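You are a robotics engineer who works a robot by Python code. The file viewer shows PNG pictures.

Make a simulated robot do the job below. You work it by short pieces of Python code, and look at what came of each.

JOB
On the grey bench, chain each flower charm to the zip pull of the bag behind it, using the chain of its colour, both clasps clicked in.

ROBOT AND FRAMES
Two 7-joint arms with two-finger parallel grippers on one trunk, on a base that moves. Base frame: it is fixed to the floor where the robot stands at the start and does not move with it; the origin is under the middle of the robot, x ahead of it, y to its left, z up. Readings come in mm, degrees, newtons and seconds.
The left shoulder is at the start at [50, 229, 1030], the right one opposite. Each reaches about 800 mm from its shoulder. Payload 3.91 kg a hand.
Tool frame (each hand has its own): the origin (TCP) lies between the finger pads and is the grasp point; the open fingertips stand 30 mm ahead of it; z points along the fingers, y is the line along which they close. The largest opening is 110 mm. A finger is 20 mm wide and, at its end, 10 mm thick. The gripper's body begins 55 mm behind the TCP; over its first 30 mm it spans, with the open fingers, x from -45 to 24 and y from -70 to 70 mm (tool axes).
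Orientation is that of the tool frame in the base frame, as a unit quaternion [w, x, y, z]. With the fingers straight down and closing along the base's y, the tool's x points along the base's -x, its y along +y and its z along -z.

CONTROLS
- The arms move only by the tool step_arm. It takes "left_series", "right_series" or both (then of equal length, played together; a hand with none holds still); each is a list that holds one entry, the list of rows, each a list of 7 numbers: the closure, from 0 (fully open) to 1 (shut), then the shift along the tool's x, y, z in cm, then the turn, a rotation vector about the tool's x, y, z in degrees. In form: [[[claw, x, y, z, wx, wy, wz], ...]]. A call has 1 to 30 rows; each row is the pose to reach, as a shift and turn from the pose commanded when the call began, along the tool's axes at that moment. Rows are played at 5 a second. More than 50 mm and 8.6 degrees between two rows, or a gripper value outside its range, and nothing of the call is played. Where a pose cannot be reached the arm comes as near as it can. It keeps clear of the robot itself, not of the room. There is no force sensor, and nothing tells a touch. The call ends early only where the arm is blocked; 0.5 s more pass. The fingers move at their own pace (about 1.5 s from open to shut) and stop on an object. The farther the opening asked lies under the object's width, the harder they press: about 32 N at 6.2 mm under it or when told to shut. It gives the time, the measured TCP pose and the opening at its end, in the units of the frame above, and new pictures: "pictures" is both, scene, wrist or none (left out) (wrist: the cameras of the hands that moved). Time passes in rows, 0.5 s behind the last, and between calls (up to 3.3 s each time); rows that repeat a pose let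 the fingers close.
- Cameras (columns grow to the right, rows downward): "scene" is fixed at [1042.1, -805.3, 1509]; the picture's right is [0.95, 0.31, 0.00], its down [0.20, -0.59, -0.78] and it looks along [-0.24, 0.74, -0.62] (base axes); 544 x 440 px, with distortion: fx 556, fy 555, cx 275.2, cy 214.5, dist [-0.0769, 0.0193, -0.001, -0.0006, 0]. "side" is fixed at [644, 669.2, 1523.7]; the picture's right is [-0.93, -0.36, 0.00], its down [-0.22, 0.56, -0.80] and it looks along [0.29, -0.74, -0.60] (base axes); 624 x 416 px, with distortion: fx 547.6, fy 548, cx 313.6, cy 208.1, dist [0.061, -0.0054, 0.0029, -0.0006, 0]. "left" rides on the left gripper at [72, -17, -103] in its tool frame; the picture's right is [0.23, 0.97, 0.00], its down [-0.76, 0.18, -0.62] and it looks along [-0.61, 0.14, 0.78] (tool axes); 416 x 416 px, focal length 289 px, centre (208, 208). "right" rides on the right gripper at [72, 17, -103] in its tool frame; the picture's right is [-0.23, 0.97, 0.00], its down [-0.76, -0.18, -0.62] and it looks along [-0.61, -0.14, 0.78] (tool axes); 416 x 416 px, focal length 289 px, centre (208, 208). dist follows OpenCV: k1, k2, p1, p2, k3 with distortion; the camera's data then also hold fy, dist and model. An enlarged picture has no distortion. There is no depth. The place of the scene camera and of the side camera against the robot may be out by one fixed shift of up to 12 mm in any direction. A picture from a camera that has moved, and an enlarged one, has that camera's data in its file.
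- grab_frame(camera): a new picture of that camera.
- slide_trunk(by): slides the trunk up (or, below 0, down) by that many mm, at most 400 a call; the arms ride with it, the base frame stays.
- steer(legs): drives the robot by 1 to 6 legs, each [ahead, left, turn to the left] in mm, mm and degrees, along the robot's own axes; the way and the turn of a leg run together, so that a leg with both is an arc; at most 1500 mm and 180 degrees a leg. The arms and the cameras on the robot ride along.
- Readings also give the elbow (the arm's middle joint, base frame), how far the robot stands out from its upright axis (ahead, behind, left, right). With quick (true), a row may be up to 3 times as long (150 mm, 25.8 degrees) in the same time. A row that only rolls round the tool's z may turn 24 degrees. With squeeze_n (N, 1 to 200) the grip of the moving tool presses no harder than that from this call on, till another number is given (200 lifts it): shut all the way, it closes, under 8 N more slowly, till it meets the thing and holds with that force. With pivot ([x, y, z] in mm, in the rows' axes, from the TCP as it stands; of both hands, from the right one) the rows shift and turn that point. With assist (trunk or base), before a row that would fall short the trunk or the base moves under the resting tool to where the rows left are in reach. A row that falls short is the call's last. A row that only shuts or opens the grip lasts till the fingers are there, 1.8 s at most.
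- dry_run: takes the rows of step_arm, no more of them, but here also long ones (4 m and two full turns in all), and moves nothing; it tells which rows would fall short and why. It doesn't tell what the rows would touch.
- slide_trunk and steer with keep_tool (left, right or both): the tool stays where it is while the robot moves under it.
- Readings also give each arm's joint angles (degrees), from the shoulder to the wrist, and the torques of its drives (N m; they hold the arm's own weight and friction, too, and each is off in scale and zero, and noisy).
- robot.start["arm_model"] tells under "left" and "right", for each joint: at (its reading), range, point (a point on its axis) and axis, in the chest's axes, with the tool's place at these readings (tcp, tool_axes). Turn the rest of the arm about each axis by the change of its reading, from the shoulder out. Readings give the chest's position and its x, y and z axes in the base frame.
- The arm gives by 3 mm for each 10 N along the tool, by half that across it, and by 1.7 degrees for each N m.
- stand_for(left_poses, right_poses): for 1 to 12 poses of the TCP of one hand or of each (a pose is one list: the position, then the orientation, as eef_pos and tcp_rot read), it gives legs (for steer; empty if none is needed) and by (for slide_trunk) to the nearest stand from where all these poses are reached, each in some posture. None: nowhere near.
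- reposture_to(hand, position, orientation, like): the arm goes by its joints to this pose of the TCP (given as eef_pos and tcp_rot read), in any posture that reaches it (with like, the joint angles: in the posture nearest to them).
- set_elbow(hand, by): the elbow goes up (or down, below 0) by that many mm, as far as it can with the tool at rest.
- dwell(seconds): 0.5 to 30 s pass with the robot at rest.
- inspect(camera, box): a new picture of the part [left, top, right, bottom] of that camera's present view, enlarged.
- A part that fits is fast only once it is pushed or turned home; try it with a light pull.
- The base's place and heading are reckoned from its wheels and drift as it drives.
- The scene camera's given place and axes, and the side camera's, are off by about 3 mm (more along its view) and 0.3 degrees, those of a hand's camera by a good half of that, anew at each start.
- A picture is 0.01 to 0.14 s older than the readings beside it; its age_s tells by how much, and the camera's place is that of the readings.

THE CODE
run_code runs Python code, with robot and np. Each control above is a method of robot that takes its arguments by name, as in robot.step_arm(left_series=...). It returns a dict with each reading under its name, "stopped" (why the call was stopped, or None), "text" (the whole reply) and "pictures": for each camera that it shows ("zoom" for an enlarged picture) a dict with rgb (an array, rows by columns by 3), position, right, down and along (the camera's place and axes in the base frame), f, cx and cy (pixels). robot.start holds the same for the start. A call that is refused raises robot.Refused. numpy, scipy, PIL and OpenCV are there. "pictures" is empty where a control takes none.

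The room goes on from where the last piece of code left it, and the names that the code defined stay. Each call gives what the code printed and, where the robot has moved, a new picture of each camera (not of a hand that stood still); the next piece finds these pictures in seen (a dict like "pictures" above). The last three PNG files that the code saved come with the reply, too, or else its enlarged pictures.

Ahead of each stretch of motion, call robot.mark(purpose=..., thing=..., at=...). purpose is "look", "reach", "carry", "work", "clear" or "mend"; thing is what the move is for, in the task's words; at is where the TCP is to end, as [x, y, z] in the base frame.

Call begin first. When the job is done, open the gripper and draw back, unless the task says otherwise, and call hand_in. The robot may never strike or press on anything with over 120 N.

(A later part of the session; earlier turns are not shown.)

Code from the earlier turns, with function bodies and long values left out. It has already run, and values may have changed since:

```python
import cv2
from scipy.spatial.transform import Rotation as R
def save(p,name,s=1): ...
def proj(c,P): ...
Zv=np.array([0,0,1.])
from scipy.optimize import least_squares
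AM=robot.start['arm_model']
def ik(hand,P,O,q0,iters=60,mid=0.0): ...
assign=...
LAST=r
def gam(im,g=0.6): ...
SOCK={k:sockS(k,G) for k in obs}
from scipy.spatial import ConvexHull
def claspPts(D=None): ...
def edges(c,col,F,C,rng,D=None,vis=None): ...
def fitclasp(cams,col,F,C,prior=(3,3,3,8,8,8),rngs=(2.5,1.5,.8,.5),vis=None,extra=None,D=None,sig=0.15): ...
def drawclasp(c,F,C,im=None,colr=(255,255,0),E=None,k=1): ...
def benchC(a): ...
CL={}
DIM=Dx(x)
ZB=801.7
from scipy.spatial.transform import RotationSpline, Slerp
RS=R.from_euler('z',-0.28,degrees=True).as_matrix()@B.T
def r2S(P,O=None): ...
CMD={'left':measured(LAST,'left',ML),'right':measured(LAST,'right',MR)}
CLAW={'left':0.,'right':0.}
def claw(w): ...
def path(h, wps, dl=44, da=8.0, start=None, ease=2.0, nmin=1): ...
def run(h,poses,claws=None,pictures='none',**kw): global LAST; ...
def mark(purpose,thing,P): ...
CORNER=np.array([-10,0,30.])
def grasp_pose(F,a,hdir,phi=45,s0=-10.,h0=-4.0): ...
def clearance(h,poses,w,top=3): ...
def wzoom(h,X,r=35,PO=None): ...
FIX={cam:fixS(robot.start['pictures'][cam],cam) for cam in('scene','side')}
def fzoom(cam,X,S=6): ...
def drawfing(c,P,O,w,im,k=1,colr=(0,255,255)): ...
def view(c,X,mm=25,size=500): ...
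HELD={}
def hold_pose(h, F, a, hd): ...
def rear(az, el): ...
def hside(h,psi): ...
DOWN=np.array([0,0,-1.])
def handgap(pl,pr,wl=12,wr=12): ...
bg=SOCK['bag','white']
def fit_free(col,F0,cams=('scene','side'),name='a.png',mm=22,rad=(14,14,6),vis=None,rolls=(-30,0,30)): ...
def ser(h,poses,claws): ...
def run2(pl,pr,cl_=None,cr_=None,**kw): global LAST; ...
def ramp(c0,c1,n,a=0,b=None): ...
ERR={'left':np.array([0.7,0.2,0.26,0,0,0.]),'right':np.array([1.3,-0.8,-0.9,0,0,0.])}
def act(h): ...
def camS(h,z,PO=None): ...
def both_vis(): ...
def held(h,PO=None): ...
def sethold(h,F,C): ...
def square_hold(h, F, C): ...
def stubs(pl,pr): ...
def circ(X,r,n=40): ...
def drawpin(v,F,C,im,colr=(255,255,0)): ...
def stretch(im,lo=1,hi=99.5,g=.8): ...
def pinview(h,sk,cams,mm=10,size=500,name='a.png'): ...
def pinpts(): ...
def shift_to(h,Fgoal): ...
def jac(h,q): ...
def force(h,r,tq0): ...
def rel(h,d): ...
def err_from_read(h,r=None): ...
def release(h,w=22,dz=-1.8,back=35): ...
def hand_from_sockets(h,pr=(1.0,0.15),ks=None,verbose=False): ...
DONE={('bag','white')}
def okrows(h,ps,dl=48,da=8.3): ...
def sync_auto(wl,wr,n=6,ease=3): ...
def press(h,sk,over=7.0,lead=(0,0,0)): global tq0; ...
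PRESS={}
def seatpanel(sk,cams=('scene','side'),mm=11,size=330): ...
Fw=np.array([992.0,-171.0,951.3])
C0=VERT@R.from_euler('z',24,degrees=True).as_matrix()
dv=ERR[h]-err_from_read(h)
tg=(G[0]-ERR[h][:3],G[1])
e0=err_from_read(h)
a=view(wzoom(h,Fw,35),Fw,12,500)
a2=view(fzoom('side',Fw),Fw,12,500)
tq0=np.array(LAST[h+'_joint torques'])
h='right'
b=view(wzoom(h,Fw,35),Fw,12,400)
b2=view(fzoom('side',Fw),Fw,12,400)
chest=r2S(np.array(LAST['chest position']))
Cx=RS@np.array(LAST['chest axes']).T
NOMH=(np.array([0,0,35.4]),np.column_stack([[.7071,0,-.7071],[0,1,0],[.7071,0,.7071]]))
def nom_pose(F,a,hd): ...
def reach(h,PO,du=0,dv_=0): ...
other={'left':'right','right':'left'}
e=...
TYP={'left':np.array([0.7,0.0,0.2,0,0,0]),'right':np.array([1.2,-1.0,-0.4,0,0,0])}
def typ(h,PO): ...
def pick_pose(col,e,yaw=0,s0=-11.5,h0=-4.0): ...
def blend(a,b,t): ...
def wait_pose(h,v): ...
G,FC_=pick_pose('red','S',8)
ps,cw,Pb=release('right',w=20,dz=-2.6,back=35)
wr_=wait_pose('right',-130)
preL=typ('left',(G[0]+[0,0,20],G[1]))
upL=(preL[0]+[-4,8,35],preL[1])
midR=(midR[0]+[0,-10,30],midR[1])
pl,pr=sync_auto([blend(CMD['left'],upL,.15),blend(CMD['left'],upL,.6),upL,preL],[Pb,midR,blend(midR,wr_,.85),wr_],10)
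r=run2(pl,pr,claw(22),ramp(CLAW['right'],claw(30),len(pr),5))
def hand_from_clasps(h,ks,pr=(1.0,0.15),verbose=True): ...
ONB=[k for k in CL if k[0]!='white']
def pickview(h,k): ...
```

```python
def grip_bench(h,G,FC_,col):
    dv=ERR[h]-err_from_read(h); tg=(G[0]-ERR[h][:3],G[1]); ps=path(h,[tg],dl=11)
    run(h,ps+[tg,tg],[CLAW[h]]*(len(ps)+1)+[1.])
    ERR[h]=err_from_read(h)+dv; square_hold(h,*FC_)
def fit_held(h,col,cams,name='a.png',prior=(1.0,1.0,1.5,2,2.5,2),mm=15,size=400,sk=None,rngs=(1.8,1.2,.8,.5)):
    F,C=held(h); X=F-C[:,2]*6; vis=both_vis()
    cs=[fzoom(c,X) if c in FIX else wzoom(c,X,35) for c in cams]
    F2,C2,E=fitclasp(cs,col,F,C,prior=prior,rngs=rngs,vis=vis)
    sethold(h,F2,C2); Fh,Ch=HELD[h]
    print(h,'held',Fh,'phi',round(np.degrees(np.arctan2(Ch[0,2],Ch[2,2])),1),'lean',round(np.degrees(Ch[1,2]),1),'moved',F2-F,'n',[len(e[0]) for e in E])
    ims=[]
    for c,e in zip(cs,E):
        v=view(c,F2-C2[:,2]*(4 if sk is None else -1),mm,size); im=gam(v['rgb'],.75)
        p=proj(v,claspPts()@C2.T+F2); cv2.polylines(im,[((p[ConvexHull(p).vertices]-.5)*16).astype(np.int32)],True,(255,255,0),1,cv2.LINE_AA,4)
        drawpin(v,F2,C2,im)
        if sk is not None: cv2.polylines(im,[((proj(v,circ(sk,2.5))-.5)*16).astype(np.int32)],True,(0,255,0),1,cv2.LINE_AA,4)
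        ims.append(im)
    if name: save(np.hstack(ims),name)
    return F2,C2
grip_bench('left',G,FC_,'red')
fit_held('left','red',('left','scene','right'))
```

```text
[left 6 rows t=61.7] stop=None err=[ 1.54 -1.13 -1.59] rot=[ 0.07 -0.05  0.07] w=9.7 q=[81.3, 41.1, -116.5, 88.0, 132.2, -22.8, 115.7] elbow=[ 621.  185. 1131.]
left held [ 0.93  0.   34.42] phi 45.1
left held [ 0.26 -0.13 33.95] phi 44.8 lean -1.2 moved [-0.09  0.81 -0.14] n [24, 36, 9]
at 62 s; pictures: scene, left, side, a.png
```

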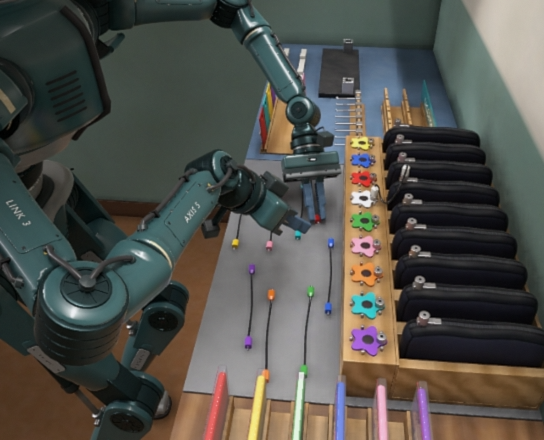

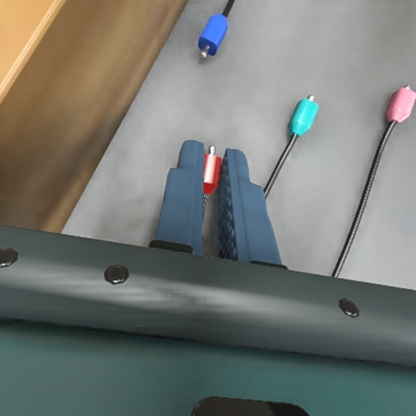

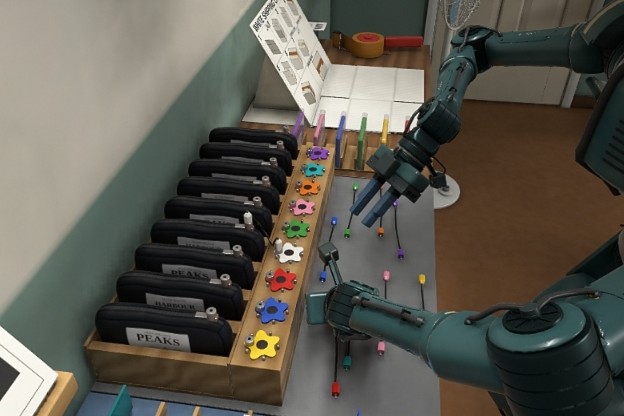

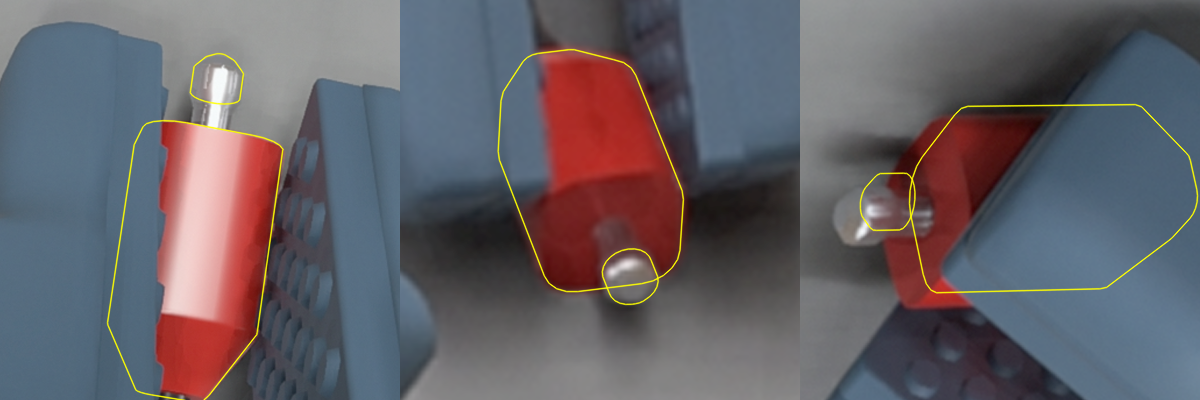

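```python
ONB.remove(('red','S')); ONB.remove(('red','N'))
Fk,Ck=held('left')
hand_from_clasps('left',ONB); sethold('left',Fk,Ck)
fit_held('left','red',('left','scene'),name=None); print(held('left')[0],'finger corner z',(act('left')[0]+act('left')[1]@CORNER)[2]-ZB)
hand_from_clasps('right',ONB)
F,C=held('left'); v=view(wzoom('right',F,35),F-C[:,2]*5,17,600); im=gam(v['rgb']); drawclasp(v,F,C,im); drawfing(v,*act('left'),10.6,im); save(im,'a.png')
```

```text
[('blue', 'N'), ('teal', 'S')] vision-read [-0.02 -0.26  0.02  0.03  0.05  0.09] ERR [ 1.77 -1.02 -1.94  0.11 -0.03  0.13]
left held [ 0.29 -0.46 33.79] phi 44.3 lean -2.1 moved [ 0.03 -0.26  0.17] n [25, 35]
[ 841.43 -145.69  807.02] finger corner z 0.7385762275918069
[('blue', 'N'), ('teal', 'S')] vision-read [ 0.02  0.21  0.45 -0.02 -0.09  0.  ] ERR [-0.25 -0.85 -1.09  0.06 -0.4   0.14]
at 62 s; pictures: a.png
```

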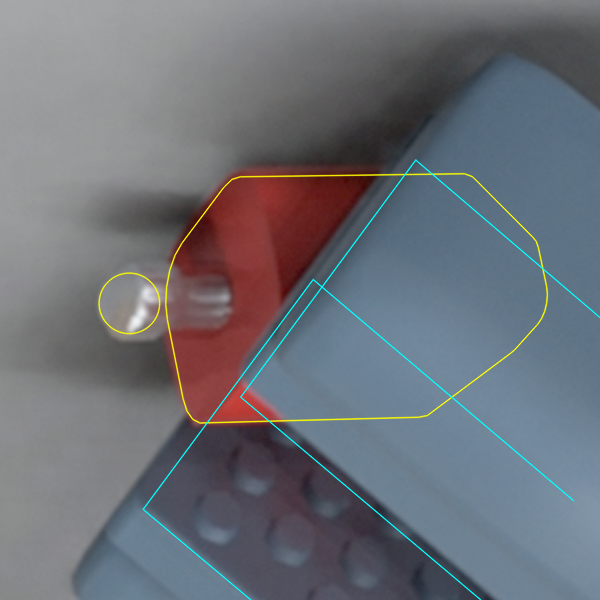

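```python
h='left'; Fk,Ck=held(h); dv=ERR[h]-err_from_read(h); P,O=CMD[h]; P2=P-Ck[:,2]*1.9+[0,0,0.7]
mark('mend','red chain',P2)
run(h,[(P,O),(P2,O),(P2,O),(P2,O)],[claw(15),claw(15),claw(15),1.])
hand_from_clasps('left',ONB); sethold(h,Fk,Ck)
fit_held('left','red',('left','scene','right'));
```

```text
[left 4 rows t=63.6] stop=None err=[ 0.48 -0.62 -0.12] rot=[ 0.13 -0.08  0.03] w=9.7 q=[81.6, 41.6, -116.6, 88.5, 132.1, -23.0, 115.7] elbow=[ 617.  191. 1128.]
[('blue', 'N'), ('teal', 'S')] vision-read [ 0.29 -0.01 -0.25  0.05  0.07  0.13] ERR [ 1.45 -0.09 -0.81  0.14 -0.07  0.13]
left held [ 0.9  -0.23 37.35] phi 43.7 lean -1.2 moved [-0.3  -0.14 -0.24] n [30, 45, 46]
at 64 s; pictures: scene, side, a.png
```

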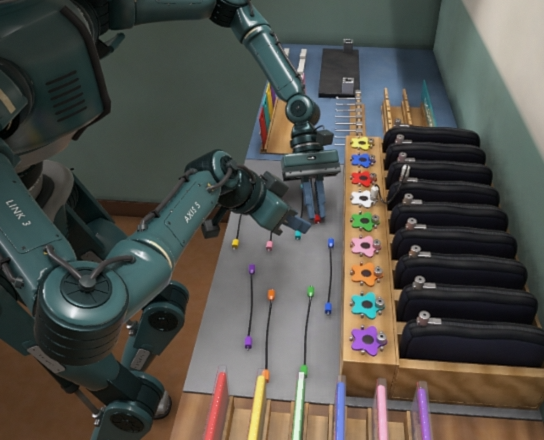

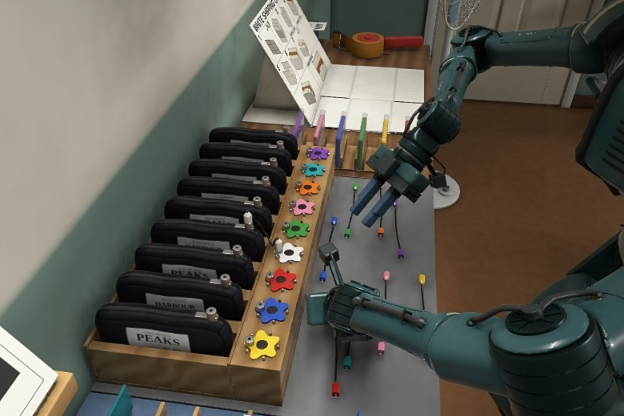

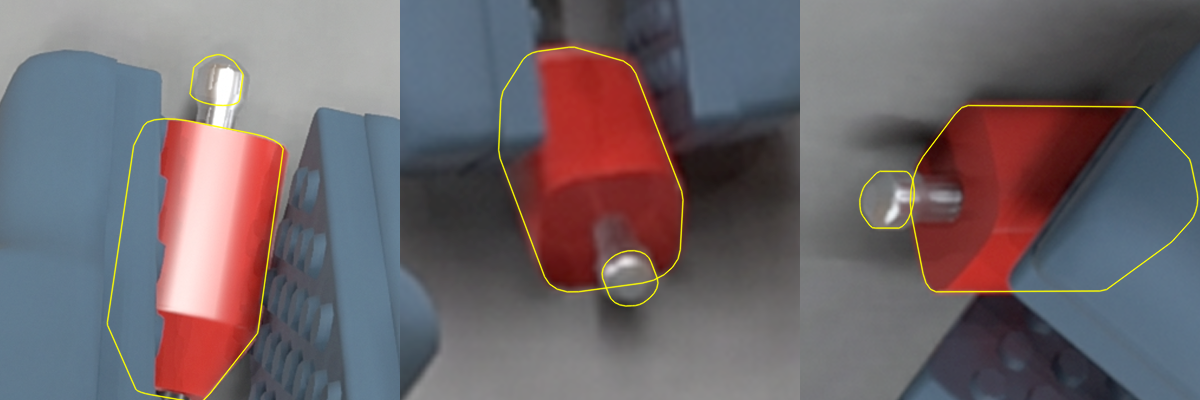

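```python
def lift_handover(A_,col,vh,uh=828,via=None,psiB=38):
    B_=other[A_]; sg=1 if A_=='left' else -1
    square_hold(A_,*held(A_))
    H=typ(A_,hold_pose(A_,[uh,vh,985],rear(-30*sg,68),hside(A_,30)))
    Fh,Ch=held(A_,(H[0]+TYP[A_][:3],H[1])); F2e=Fh-22*Ch[:,2]+[2.5,-1*sg,-159.3]
    Gb=grasp_pose(F2e,DOWN,hside(B_,psiB),45,-13.5,-5.8); Bpre=typ(B_,(Gb[0]+hside(B_,psiB)*32,Gb[1]))
    P,O=CMD[A_]; w1=(P+[-2,6*sg,28],O); w2=blend(w1,H,.55); w2=(w2[0]+[-12,0,12] if via is None else w2[0]+via,w2[1])
    b=CMD[B_]; wa=[w1,w2,H]; wb=[blend(b,Bpre,.02),blend(b,Bpre,.3),Bpre]
    pl,pr=sync_auto(*((wa,wb) if A_=='left' else (wb,wa)),14,4)
    pa,pb=(pl,pr) if A_=='left' else (pr,pl)
    print('gap',[int(handgap(a,b,*((12,30) if A_=='left' else (30,12)))) for a,b in zip(pl,pr)],clearance(A_,pa[2:],10),clearance(B_,pb,30,2))
    return pl,pr,F2e,H,Gb
pl,pr,F2e,H,Gb=lift_handover('left','red',-112)
r=robot.dry_run(left_series=ser('left',pl,None)[0],right_series=ser('right',pr,None)[0]); print(r['text'])
if 'every row is in reach' in r['text']:
    mark('carry','red chain',H[0]); run2(pl,pr)
```

```text
left held [ 0.9   0.   37.35] phi 43.7
gap [128, 120, 112, 105, 98, 94, 91, 90, 89, 87, 85, 82, 81, 79, 79, 80, 79, 79, 79, 75, 68, 61, 57, 54, 54, 56, 57, 57] [((20.5, 0), ('body', 'shelf')), ((27.3, 0), ('body', 'charms')), ((35.6, 0), ('fing', 'bench'))] [((44.2, 27), ('fing', 'bench')), ((57.9, 18), ('fing', 'shelf'))]
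every row is in reach
[left 28 rows t=69.6] stop=None err=[1.74 0.36 0.28] rot=[0.05 0.21 0.08] w=9.6 q=[117.4, 38.8, -119.0, 109.8, 93.0, -55.6, 38.8] elbow=[ 607.  176. 1276.]
[right 28 rows t=69.6] stop=None err=[1.91 1.41 0.99] rot=[ 0.08 -0.32  0.1 ] w=29.4 q=[63.4, 16.5, -91.4, 101.9, 24.7, -59.6, 60.7] elbow=[ 656. -530. 1034.]
at 70 s; pictures: scene, right, left, side
```

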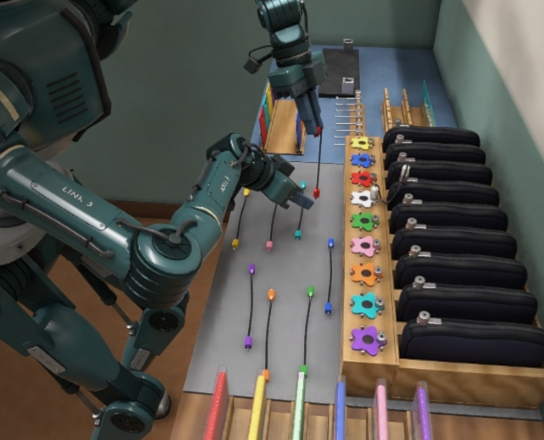

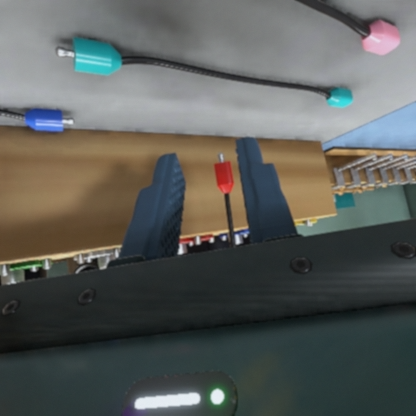

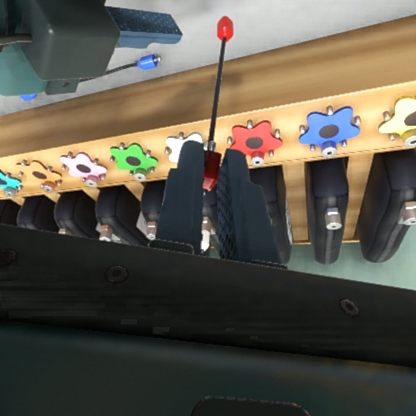

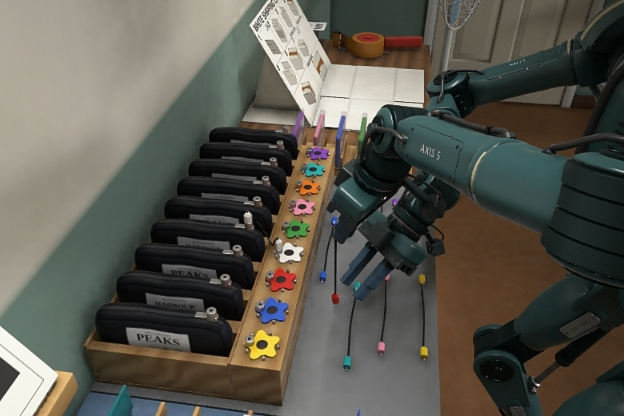

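```python
hand_from_clasps('right',ONB)
F2,C2=fit_free('red',F2e,cams=('scene','side','right'),vis=both_vis()); print(F2-F2e)
```

```text
[('blue', 'N'), ('pink', 'N'), ('teal', 'N'), ('teal', 'S')] vision-read [-0.16 -1.29 -0.06  0.07  0.    0.22] ERR [ 1.47 -0.61 -0.65  0.11 -0.32  0.34]
free clasp [ 836.23 -115.67  845.62] axis [-0.04 -0.04 -1.  ] face az 29.3 score 190
[-1.4   1.45 -0.47]
at 71 s; pictures: a.png
```

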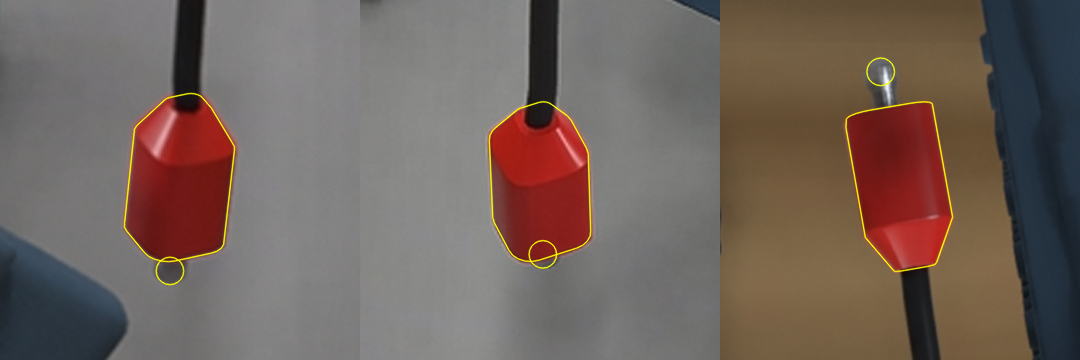

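```python
def grab_hanging(h,col,F2,C2,psi=38,s0=-13.4,h0=-5.6):
    hd=hside(h,psi); a=C2[:,2]; y=np.cross(hd,DOWN); ain=a-y*(a@y)
    G=grasp_pose(F2,ain,hd,45,s0,h0)
    tg=(G[0]-ERR[h][:3],G[1]); mark('reach','free clasp of the %s chain'%col,G[0])
    run(h,path(h,[tg],dl=12)+[tg])
    hand_from_clasps(h,ONB,verbose=False)
    # trust the hand camera across its view, the readings and the bench along it
    c=wzoom(h,F2-C2[:,2]*8,35); Fc,Cc,E=fitclasp([c],col,F2,C2,prior=(1,1,1,1,1,3),rngs=(2,1.2,.6),vis=both_vis())
    P,O=act(h); Fh=O.T@(Fc-P); print('before closing',Fh,'fit moved',Fc-F2)
    want=G[1].T@(F2-G[0]); d=Fh-want
    if not(34.4<Fh[2]<37.0) or abs(d[1])>2.5:
        dd=O@np.array([0,d[1] if abs(d[1])>2.5 else 0,d[2]]); dd*=max(0.3,1-0.6/np.linalg.norm(dd)); tg=(tg[0]+dd,tg[1]); print('correct',dd)
        dv=ERR[h]-err_from_read(h); run(h,[tg,tg,tg],[CLAW[h],CLAW[h],1.]); hand_from_clasps(h,ONB,verbose=False)
    else: run(h,[tg],[1.])
    square_hold(h,Fc,Cc)
grab_hanging('right','red',F2,C2)
hand_from_sockets('left',verbose=True)
fit_held('right','red',('right','side','left'),name='a.png'); fit_held('left','red',('left','scene'),name='b.png');
```

```text
[right 6 rows t=72.4] stop=None err=[1.02 0.49 1.68] rot=[-0.11 -0.22  0.08] w=29.4 q=[65.9, 10.9, -90.3, 92.8, 32.4, -59.1, 55.6] elbow=[ 663. -498. 1047.]
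before closing [ 4.29 -1.54 35.42] fit moved [-0.08 -0.97  0.42]
[right 1 rows t=73.7] stop=None err=[0.45 0.57 1.33] rot=[-0.03 -0.2   0.04] w=9.6 q=[65.8, 10.9, -90.3, 92.9, 32.4, -59.1, 55.7] elbow=[ 663. -498. 1047.]
right held [ 4.29  0.   35.42] phi 44.8
[('charm', 'blue'), ('charm', 'red'), ('charm', 'green'), ('charm', 'pink'), ('charm', 'orange'), ('bag', 'blue')] max res 0.7 vision-read [-0.65 -0.43  0.6  -0.04 -0.03  0.09]
right held [ 5.09 -0.14 35.11] phi 46.3 lean 0.4 moved [-0.55 -0.61 -0.3 ] n [22, 41, 11]
left held [ 1.1  -0.51 37.14] phi 45.0 lean -2.3 moved [-0.48 -0.31  0.12] n [19, 43]
at 74 s; pictures: scene, right, side, a.png, b.png
```

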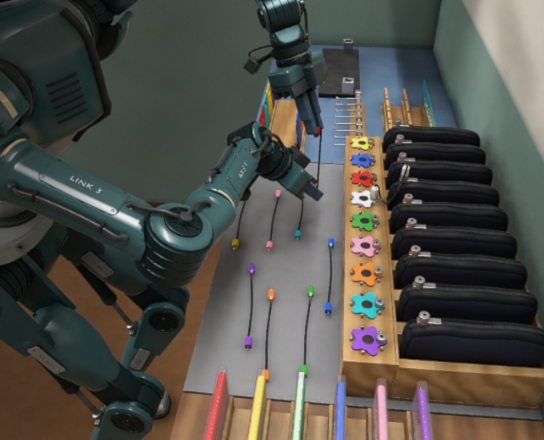

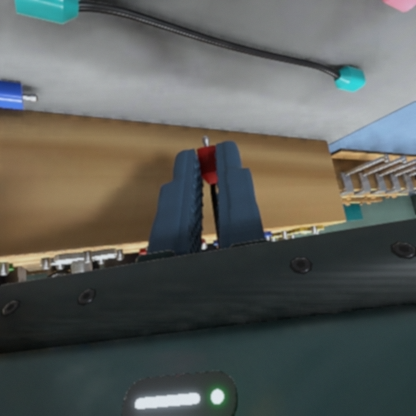

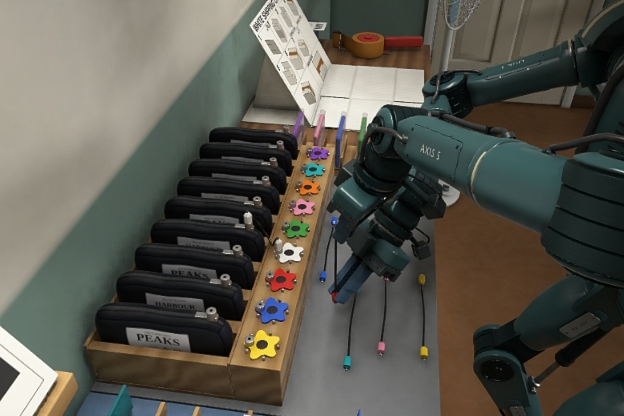

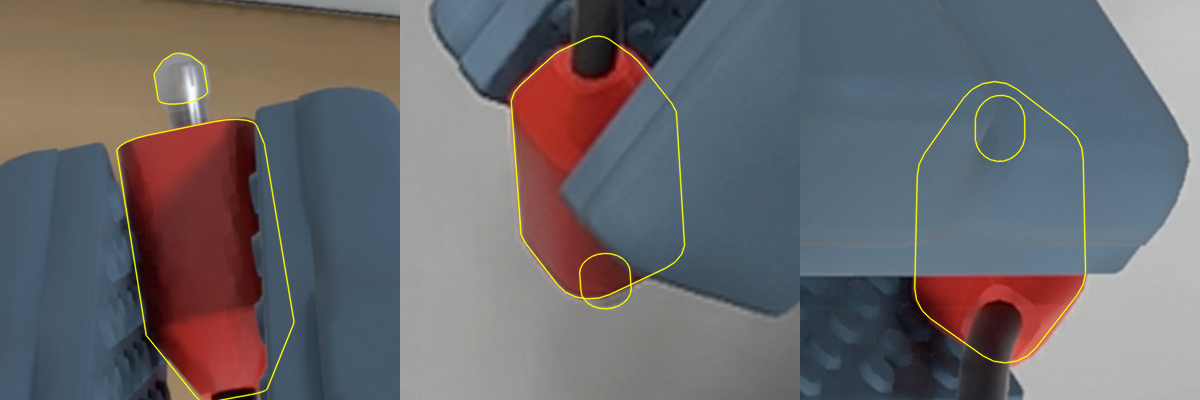

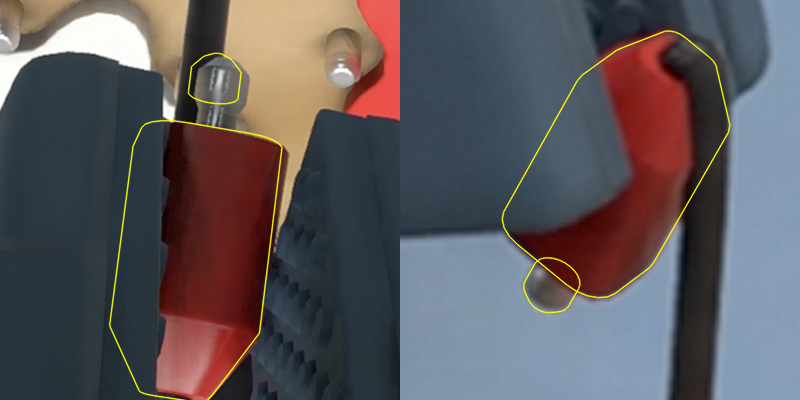

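```python
DIM.update(w=5.42,rc=2.9,Lb=14.0,Lt=4.95)
def carry(A_,col,psiA=20,psiB=40):
    B_=other[A_]; sg=1 if A_=='left' else -1; bg=SOCK['bag',col]; ch=SOCK['charm',col]
    for h in(A_,B_): square_hold(h,*held(h))
    Fa=held(A_)[0]; Fb=held(B_)[0]
    hv=typ(A_,hold_pose(A_,bg+[0,0,14],DOWN,hside(A_,psiA)))
    W=typ(B_,hold_pose(B_,ch+[-10,-93*sg,42],DOWN,hside(B_,psiB)))
    dv=(bg[1]-Fa[1])*0.25
    wa=[hold_pose(A_,[Fa[0]+30,Fa[1]+dv+4*sg,997],rear(-28*sg,77),hside(A_,28)),(hv[0]+[-4,0,16],hv[1]),hv]
    wb=[hold_pose(B_,[Fb[0]+8,Fb[1]+dv-50*sg,917],DOWN,hside(B_,psiB)),(W[0]+[-3,0,4],W[1]),W]
    pl,pr=sync_auto(*((wa,wb) if A_=='left' else (wb,wa)),14,3.5)
    sp=[np.linalg.norm(np.subtract(*stubs(a,b))) for a,b in zip(pl,pr)]
    print('rows',len(pl),'gap',min(handgap(a,b) for a,b in zip(pl,pr)),'span',np.round(sp).astype(int),clearance('left',pl,10,1),clearance('right',pr,10,1))
    assert max(sp)<139.5
    return pl,pr,hv
def go2(pl,pr,cl_=None,cr_=None):
    r=robot.dry_run(left_series=ser('left',pl,cl_)[0],right_series=ser('right',pr,cr_)[0])
    assert 'every row is in reach' in r['text'],r['text']
    return run2(pl,pr,cl_,cr_)
def aim(h,col,kind,cams=None):
    sk=SOCK[kind,col]; hand_from_sockets(h,verbose=True); square_hold(h,*held(h))
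    fx='scene' if h=='left' else 'side'
    fit_held(h,col,cams or (h,fx),name=None,prior=(1.2,0.4,1.0,0.4,2,1))
    pinview(h,sk,(h,fx)+((other[h],) if kind=='bag' else ()),size=420)
    print('tilt',np.degrees(held(h)[1][:2,2]))
pl,pr,hv=carry('left','red'); mark('carry','red chain to the zip pull',hv[0]-[0,0,14]); go2(pl,pr)
hand_from_sockets('right'); aim('left','red','bag')
```

```text
left held [ 1.1   0.   37.14] phi 45.0
right held [ 5.09  0.   35.11] phi 46.3
rows 14 gap 27.6 span [135 128 118 106 100  99 101 105 109 113 115 115 113 113] [((12.3, 13), ('fing', 'pulls'))] [((31.6, 13), ('fing', 'bags'))]
[left 14 rows t=76.7] stop=None err=[ 1.42 -1.05 -0.41] rot=[ 0.06 -0.2  -0.  ] w=9.6 q=[104.0, 32.7, -119.1, 88.0, 65.2, -34.5, 54.5] elbow=[ 643.  150. 1226.]
[right 14 rows t=76.7] stop=None err=[0.23 0.42 1.53] rot=[ 0.24 -0.25 -0.04] w=9.6 q=[77.1, 23.5, -84.7, 89.8, 53.1, -49.4, 35.7] elbow=[ 671. -567. 1111.]
[('bag', 'blue'), ('bag', 'red')] max res 0.2 vision-read [-1.06 -0.23  0.43 -0.03  0.01  0.02]
left held [ 1.1   0.   37.14] phi 45.0
left held [ 1.05 -0.05 37.05] phi 45.1 lean -0.1 moved [-0.05 -0.04  0.09] n [28, 20]
left head px [191. 290.] hole px [229. 131.]
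scene head px [639. 139.] hole px [621. 280.]
right head px [1065.  293.] hole px [1035.  127.]
pin head - socket [-0.33 -0.45  8.15]
tilt [0.04 0.01]
at 77 s; pictures: scene, right, left, side, a.png
```

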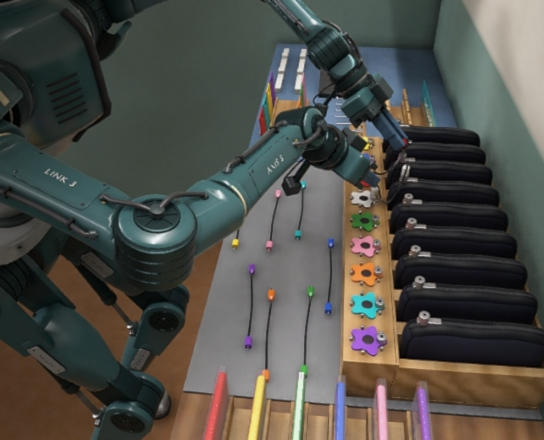

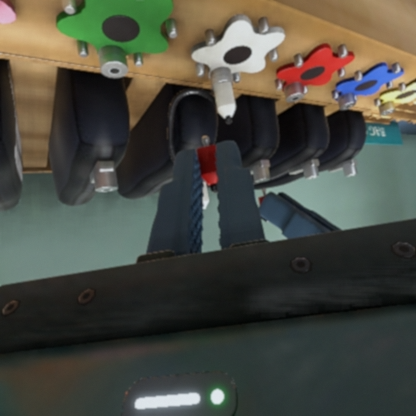

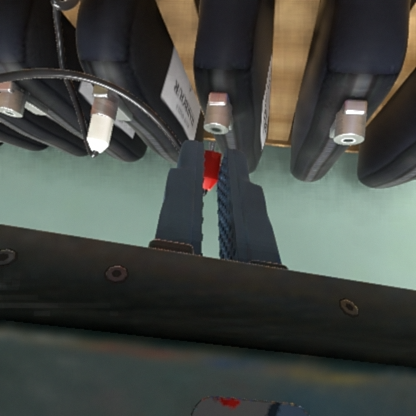

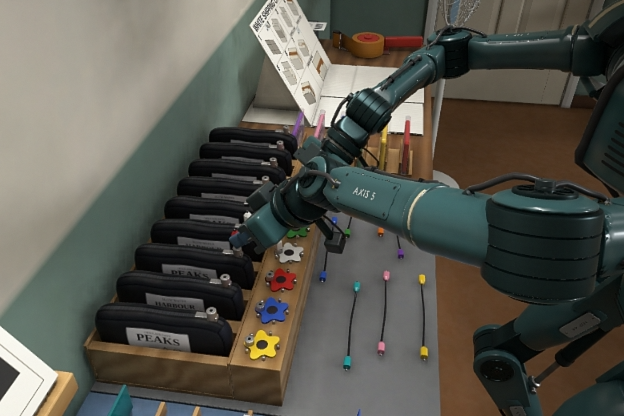

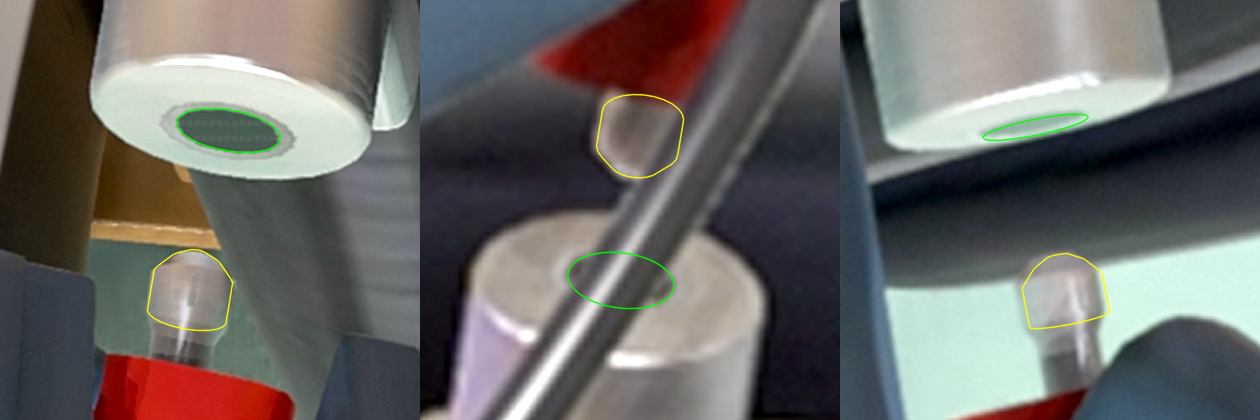

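```python
def gapview(h,sk,size=380):
    F,C=held(h); fx='scene' if h=='left' else 'side'
    return np.hstack([stretch(view(wzoom(h,F,35),F,10,size)['rgb']),stretch(view(fzoom(fx,F),F,12,size)['rgb'])])
def click(h,col,kind,lead=(0.3,0.1,0),over=7.5):
    sk=SOCK[kind,col]; nm='zip pull' if kind=='bag' else '%s charm'%col
    mark('work','click the %s clasp into the %s'%(col,nm),shift_to(h,sk)[0])
    if not press(h,sk,over,lead):
        save(gapview(h,sk),'a.png'); return False
    a=gapview(h,sk); base,e0,dv=PRESS[h]
    mark('work','light pull on the %s clasp in the %s'%(col,nm),base[0]+[0,0,2])
    run(h,[(base[0]+[0,0,z],base[1]) for z in (-3.5,0,1.8,1.8)])
    ERR[h]=err_from_read(h)+dv; print('pulled: face',held(h)[0]-sk)
    save(np.hstack([a,gapview(h,sk)]),'a.png'); DONE.add((kind,col)); return True
click('left','red','bag')
```

```text
[left 5 rows t=78.1] stop=None err=[ 1.1  -0.03  1.73] rot=[-0.14 -0.39 -0.04] w=9.6 q=[102.7, 32.8, -119.0, 87.6, 63.6, -33.7, 55.3] elbow=[ 644.  151. 1220.]
entry: give [0.35 0.76 1.9 ] face [0.72 0.74 5.5 ]
[left 5 rows t=79.2] stop=None err=[ 0.54 -1.09  6.77] rot=[-0.16 -0.89 -0.01] w=9.6 q=[101.6, 32.8, -118.7, 87.6, 61.0, -33.4, 57.0] elbow=[ 644.  149. 1214.]
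pressed: give [-0.05 -0.5   6.52] face [ 0.57 -0.52 -0.65] force [-2.03  0.77 10.65]
[left 4 rows t=80.4] stop=None err=[ 0.61 -1.96  0.81] rot=[ 0.14 -0.07  0.12] w=9.6 q=[103.2, 32.1, -120.1, 87.3, 64.0, -33.4, 55.8] elbow=[ 647.  148. 1222.]
pulled: face [ 0.18 -1.3   2.56]
at 80 s; pictures: scene, left, side, a.png
```

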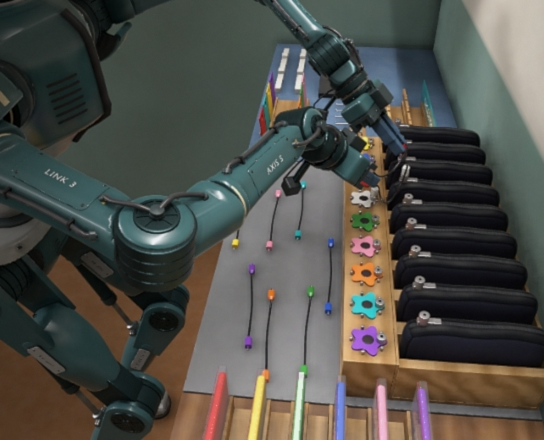

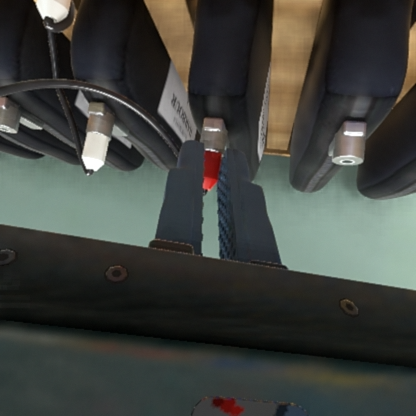

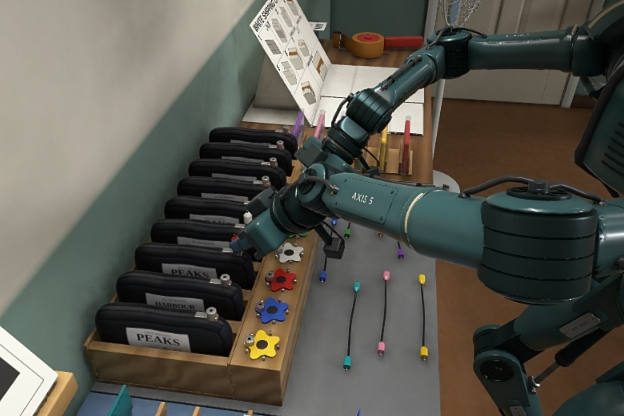

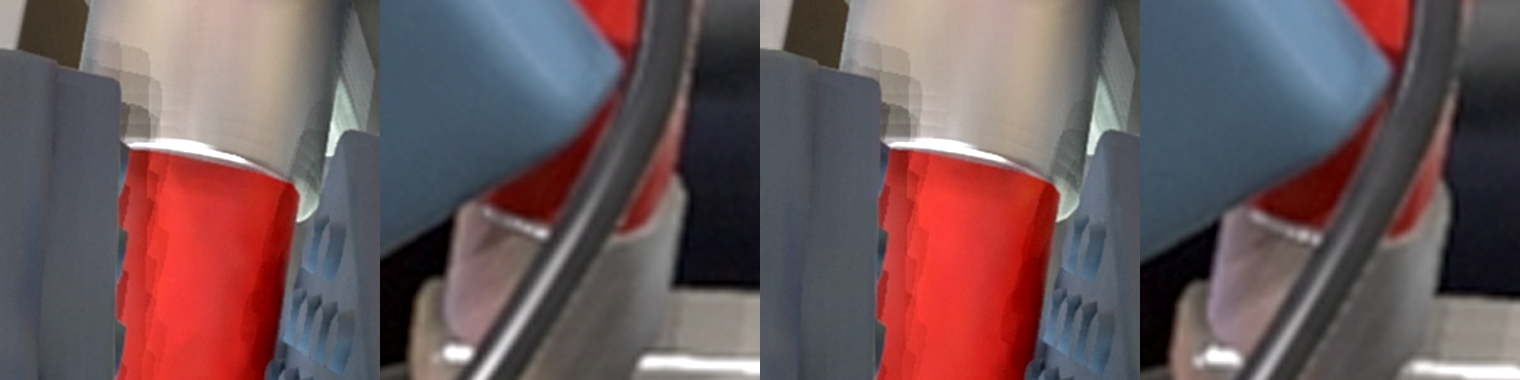

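```python
def handoff(A_,col,park,psiB=38):
    B_=other[A_]; sg=1 if A_=='left' else -1; ch=SOCK['charm',col]
    dz=-(held(A_)[0][2]-SOCK['bag',col][2])+0.5
    ps,cw,Pb=release(A_,w=21,dz=float(np.clip(dz,-2.5,0)))
    mark('clear','%s chain'%col,park[0]); run(A_,ps[:2],cw[:2])
    hv=typ(B_,hold_pose(B_,ch+[0,0,14],DOWN,hside(B_,psiB))); up=(hv[0]+[0,-2*sg,15],hv[1])
    mid=(Pb[0]+[-45,35*sg,25],Pb[1])
    wa=[Pb,mid,blend(mid,park,.7),park]; wb=[rel(B_,[0,3*sg,0]),rel(B_,[2,25*sg,0]),up,hv]
    pl,pr=sync_auto(*((wa,wb) if A_=='left' else (wb,wa)),12)
    g=min(handgap(a,b,22,22) for a,b in zip(pl,pr)); print('rows',len(pl),'gap',g,clearance('left',pl[2:],20,1),clearance('right',pr[2:],20,1)); assert g>25
    mark('carry','%s chain to the %s charm'%(col,col),hv[0]-[0,0,14]); go2(pl,pr)
handoff('left','red',nom_pose([815,0,945],DOWN,hside('left',38)))
aim('right','red','charm')
```

```text
[left 2 rows t=81.1] stop=None err=[-0.37 -2.01 -0.38] rot=[ 0.14 -0.1   0.12] w=20.4 q=[102.8, 32.2, -120.0, 87.5, 63.1, -33.4, 56.4] elbow=[ 648.  148. 1218.]
rows 12 gap 59.1 [((31.6, 9), ('cam', 'rack'))] [((13.6, 9), ('fing', 'bags'))]
[left 12 rows t=83.9] stop=None err=[-0.66 -2.04 -0.84] rot=[ 0.01 -0.08  0.24] w=20.4 q=[110.3, 74.0, -126.2, 121.9, 73.1, -28.9, 17.3] elbow=[ 477.  287. 1191.]
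[right 12 rows t=83.9] stop=None err=[-0.21  0.55  0.21] rot=[ 0.13 -0.1   0.2 ] w=9.6 q=[75.2, 5.9, -86.3, 73.5, 46.9, -49.1, 41.0] elbow=[ 682. -475. 1092.]
[('charm', 'red')] max res 0.1 vision-read [ 0.35 -0.05  0.85  0.   -0.01 -0.  ]
right held [ 5.09  0.   35.11] phi 46.3
right held [ 5.33  0.08 34.89] phi 46.5 lean 0.0 moved [-0.3  -0.14 -0.02] n [23, 24]
right head px [242. 291.] hole px [179. 129.]
side head px [635. 155.] hole px [625. 264.]
pin head - socket [-1.15  1.23  8.51]
tilt [-0.07  0.01]
at 84 s; pictures: scene, right, left, side, a.png
```

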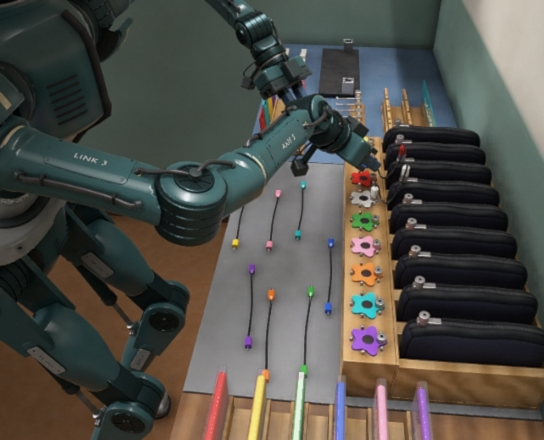

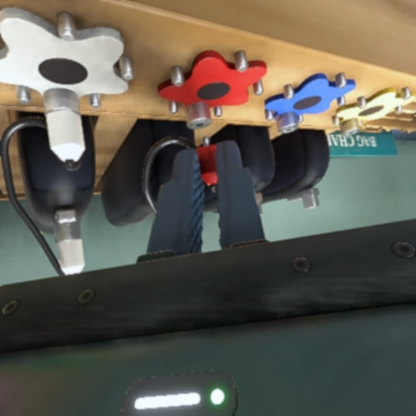

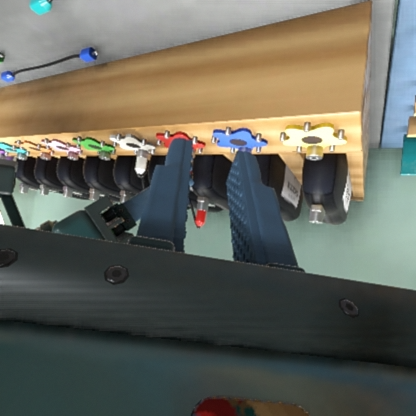

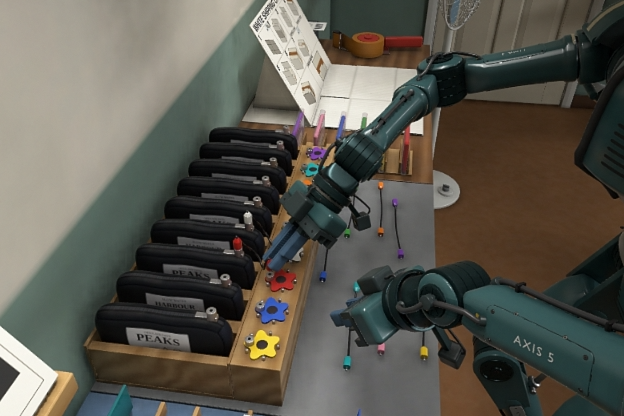

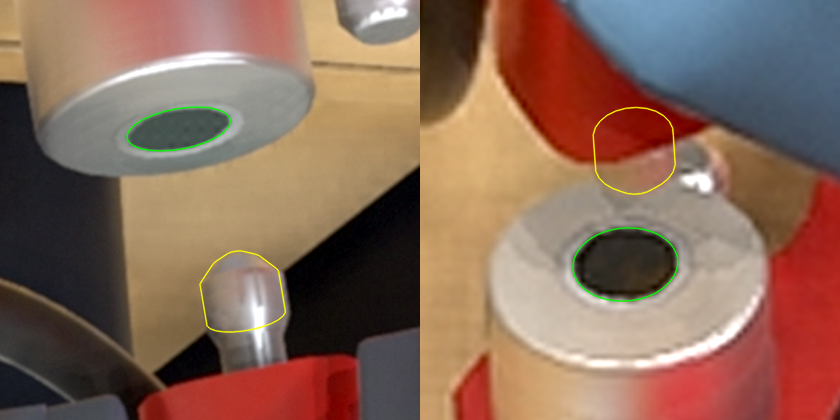

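```python
click('right','red','charm',lead=(0.15,-0.15,0))
```

```text
[right 5 rows t=85.2] stop=None err=[-0.17 -0.09  2.42] rot=[ 0.32 -0.27  0.27] w=9.6 q=[74.2, 6.1, -86.5, 73.0, 46.2, -47.9, 40.7] elbow=[ 681. -475. 1086.]
entry: give [-0.29 -1.1   2.45] face [-0.09 -1.12  6.04]
[right 5 rows t=86.3] stop=None err=[-0.49 -0.61  7.46] rot=[ 0.53 -0.71  0.2 ] w=9.6 q=[73.7, 6.1, -87.2, 72.5, 45.3, -46.6, 41.3] elbow=[ 682. -472. 1083.]
pressed: give [-0.16 -1.39  7.2 ] face [ 0.29 -1.32 -0.01] force [-1.83 -0.7  12.06]
[right 4 rows t=87.3] stop=None err=[ 0.82 -0.33  0.22] rot=[ 0.04 -0.18 -0.02] w=9.6 q=[74.2, 5.8, -87.0, 72.2, 46.3, -47.6, 40.8] elbow=[ 683. -471. 1086.]
pulled: face [ 1.14 -1.39  1.82]
at 87 s; pictures: scene, right, side, a.png
```

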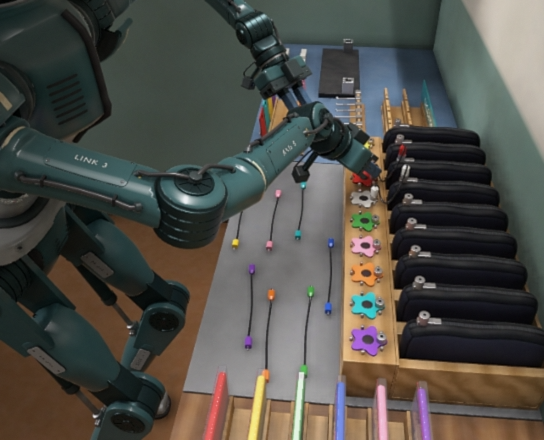

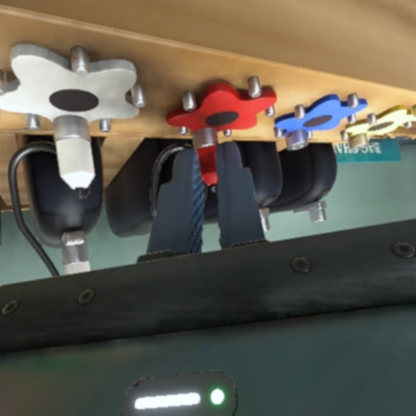

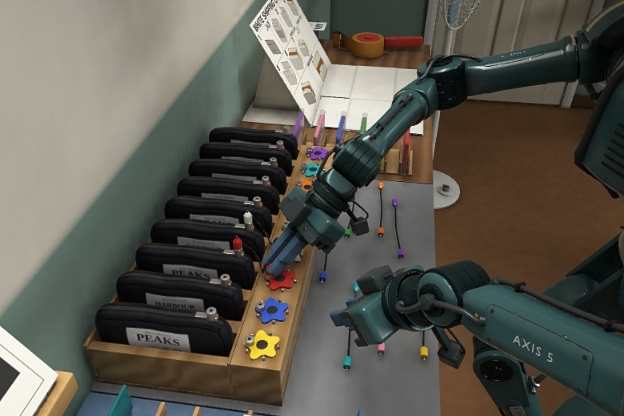

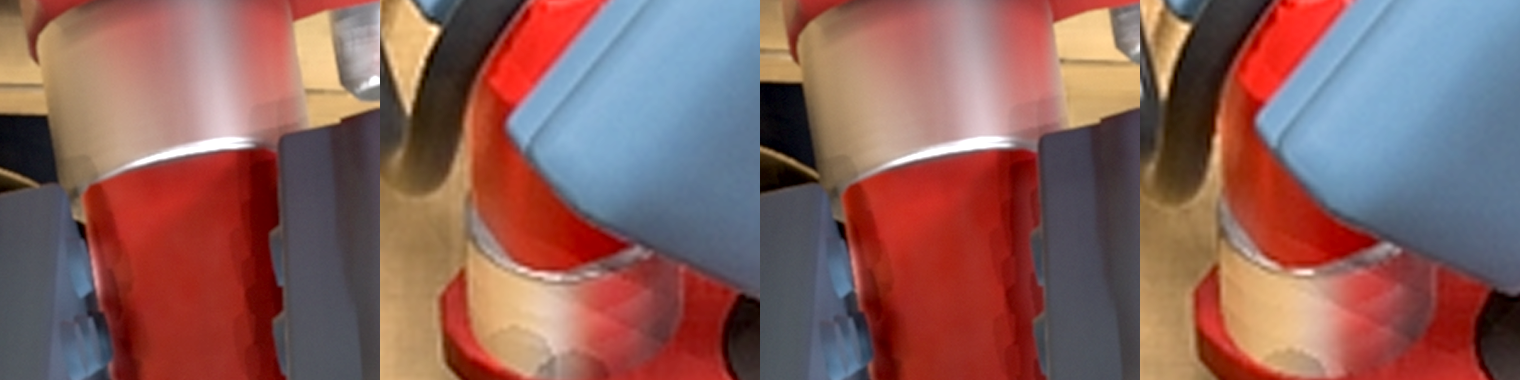

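```python
def press(h,sk,over=7.0,lead=(0,0,0)):
    global tq0
    tq0=np.array(LAST[h+'_joint torques']); e0=err_from_read(h); dv=ERR[h]-e0
    base=shift_to(h,sk+np.array(lead)); z0=held(h)[0][2]-sk[2]
    at=lambda z:(base[0]+[0,0,z],base[1]); PRESS[h]=(base,e0,dv)
    run(h,[at(z) for z in (z0-1.5,9.5,7.3,5.0,2.8)])
    e=err_from_read(h); ERR[h]=e+dv; print('entry: give',e[:3]-e0[:3],'face',held(h)[0]-sk)
    if held(h)[0][2]-sk[2]>6.4: print('NOT ENTERED'); return False
    run(h,[at(z) for z in (0.3,-2.5,-5,-over,-over)])
    e=err_from_read(h); ERR[h]=e+dv; print('pressed: give',e[:3]-e0[:3],'face',held(h)[0]-sk,'force',force(h,LAST,tq0))
    return True
def let_go(h,col,kind,to):
    dz=-(held(h)[0][2]-SOCK[kind,col][2])+0.5
    ps,cw,Pb=release(h,w=21,dz=float(np.clip(dz,-2.5,0)))
    mark('clear','%s chain'%col,to); run(h,ps[:2],cw[:2]); return Pb
def to_pick(A_,col,e,yaw,PbA,PbB,waitB,viaA=None):
    # PbA / PbB: straight draw-back pose of the hand that has just let go (or None)
    sg=1 if A_=='left' else -1; B_=other[A_]
    G,FC_=pick_pose(col,e,yaw,-12.3,-3.7); pre=typ(A_,(G[0]+[0,0,19],G[1])); up=(pre[0]+[-4,6*sg,35],pre[1])
    a0=PbA or blend(CMD[A_],up,.1); m=blend(a0,up,.5); m=(m[0]+(np.array([-15,0,45]) if viaA is None else viaA),m[1])
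    b0=PbB or blend(CMD[B_],waitB,.02); mb=blend(b0,waitB,.5 if PbB else .2); mb=(mb[0]+([0,-10*sg,30] if PbB else [0,0,0]),mb[1])
    wa=[a0,m,up,pre]; wb=[b0,mb,blend(mb,waitB,.85),waitB]
    pl,pr=sync_auto(*((wa,wb) if A_=='left' else (wb,wa)),10)
    pa,pb=(pl,pr) if A_=='left' else (pr,pl)
    g=min(handgap(a,b,25,25) for a,b in zip(pl,pr)); ca=clearance(A_,pa[3:],22); cb=clearance(B_,pb[3:],30,2)
    print('rows',len(pl),'gap',g,ca,clearance(A_,[G],22,2),cb); assert g>30 and ca[0][0][0]>5 and cb[0][0][0]>5
    n=len(pl); cA=ramp(CLAW[A_],claw(22),n,4); cB=ramp(CLAW[B_],claw(30),n,5)
    mark('reach','%s chain'%col,G[0]); go2(pl,pr,*((cA,cB) if A_=='left' else (cB,cA)))
    hand_from_clasps(A_,ONB); pickview(A_,(col,e)); return G,FC_
Pb=let_go('right','red','charm',wait_pose('right',-238)[0])
G,FC_=to_pick('right','green','N',-15,Pb,None,wait_pose('left',-225))
```

```text
[right 2 rows t=87.9] stop=None err=[0.96 1.   0.77] rot=[ 0.04 -0.23  0.01] w=20.6 q=[74.1, 5.6, -87.0, 72.0, 46.1, -47.5, 40.8] elbow=[ 679. -473. 1086.]
rows 33 gap 97.5 [((13.3, 29), ('body', 'shelf')), ((20.7, 29), ('body', 'charms')), ((21.0, 29), ('fing', 'bench'))] [((1.6, 0), ('fing', 'bench')), ((7.2, 0), ('body', 'shelf'))] [((26.0, 11), ('cam', 'rack')), ((56.9, 14), ('body', 'rack'))]
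Traceback (most recent call last):
  File "code65", line 32, in <module>
    G,FC_=to_pick('right','green','N',-15,Pb,None,wait_pose('left',-225))
          ~~~~~~~^^^^^^^^^^^^^^^^^^^^^^^^^^^^^^^^^^^^^^^^^^^^^^^^^^^^^^^^
  File "code65", line 29, in to_pick
    mark('reach','%s chain'%col,G[0]); go2(pl,pr,*((cA,cB) if A_=='left' else (cB,cA)))
                                       ~~~^^^^^^^^^^^^^^^^^^^^^^^^^^^^^^^^^^^^^^^^^^^^^
  File "code61", line 18, in go2
    r=robot.dry_run(left_series=ser('left',pl,cl_)[0],right_series=ser('right',pr,cr_)[0])
Refused: the rows must be a list of 1 to 30 entries
at 88 s; pictures: scene, right, side
```

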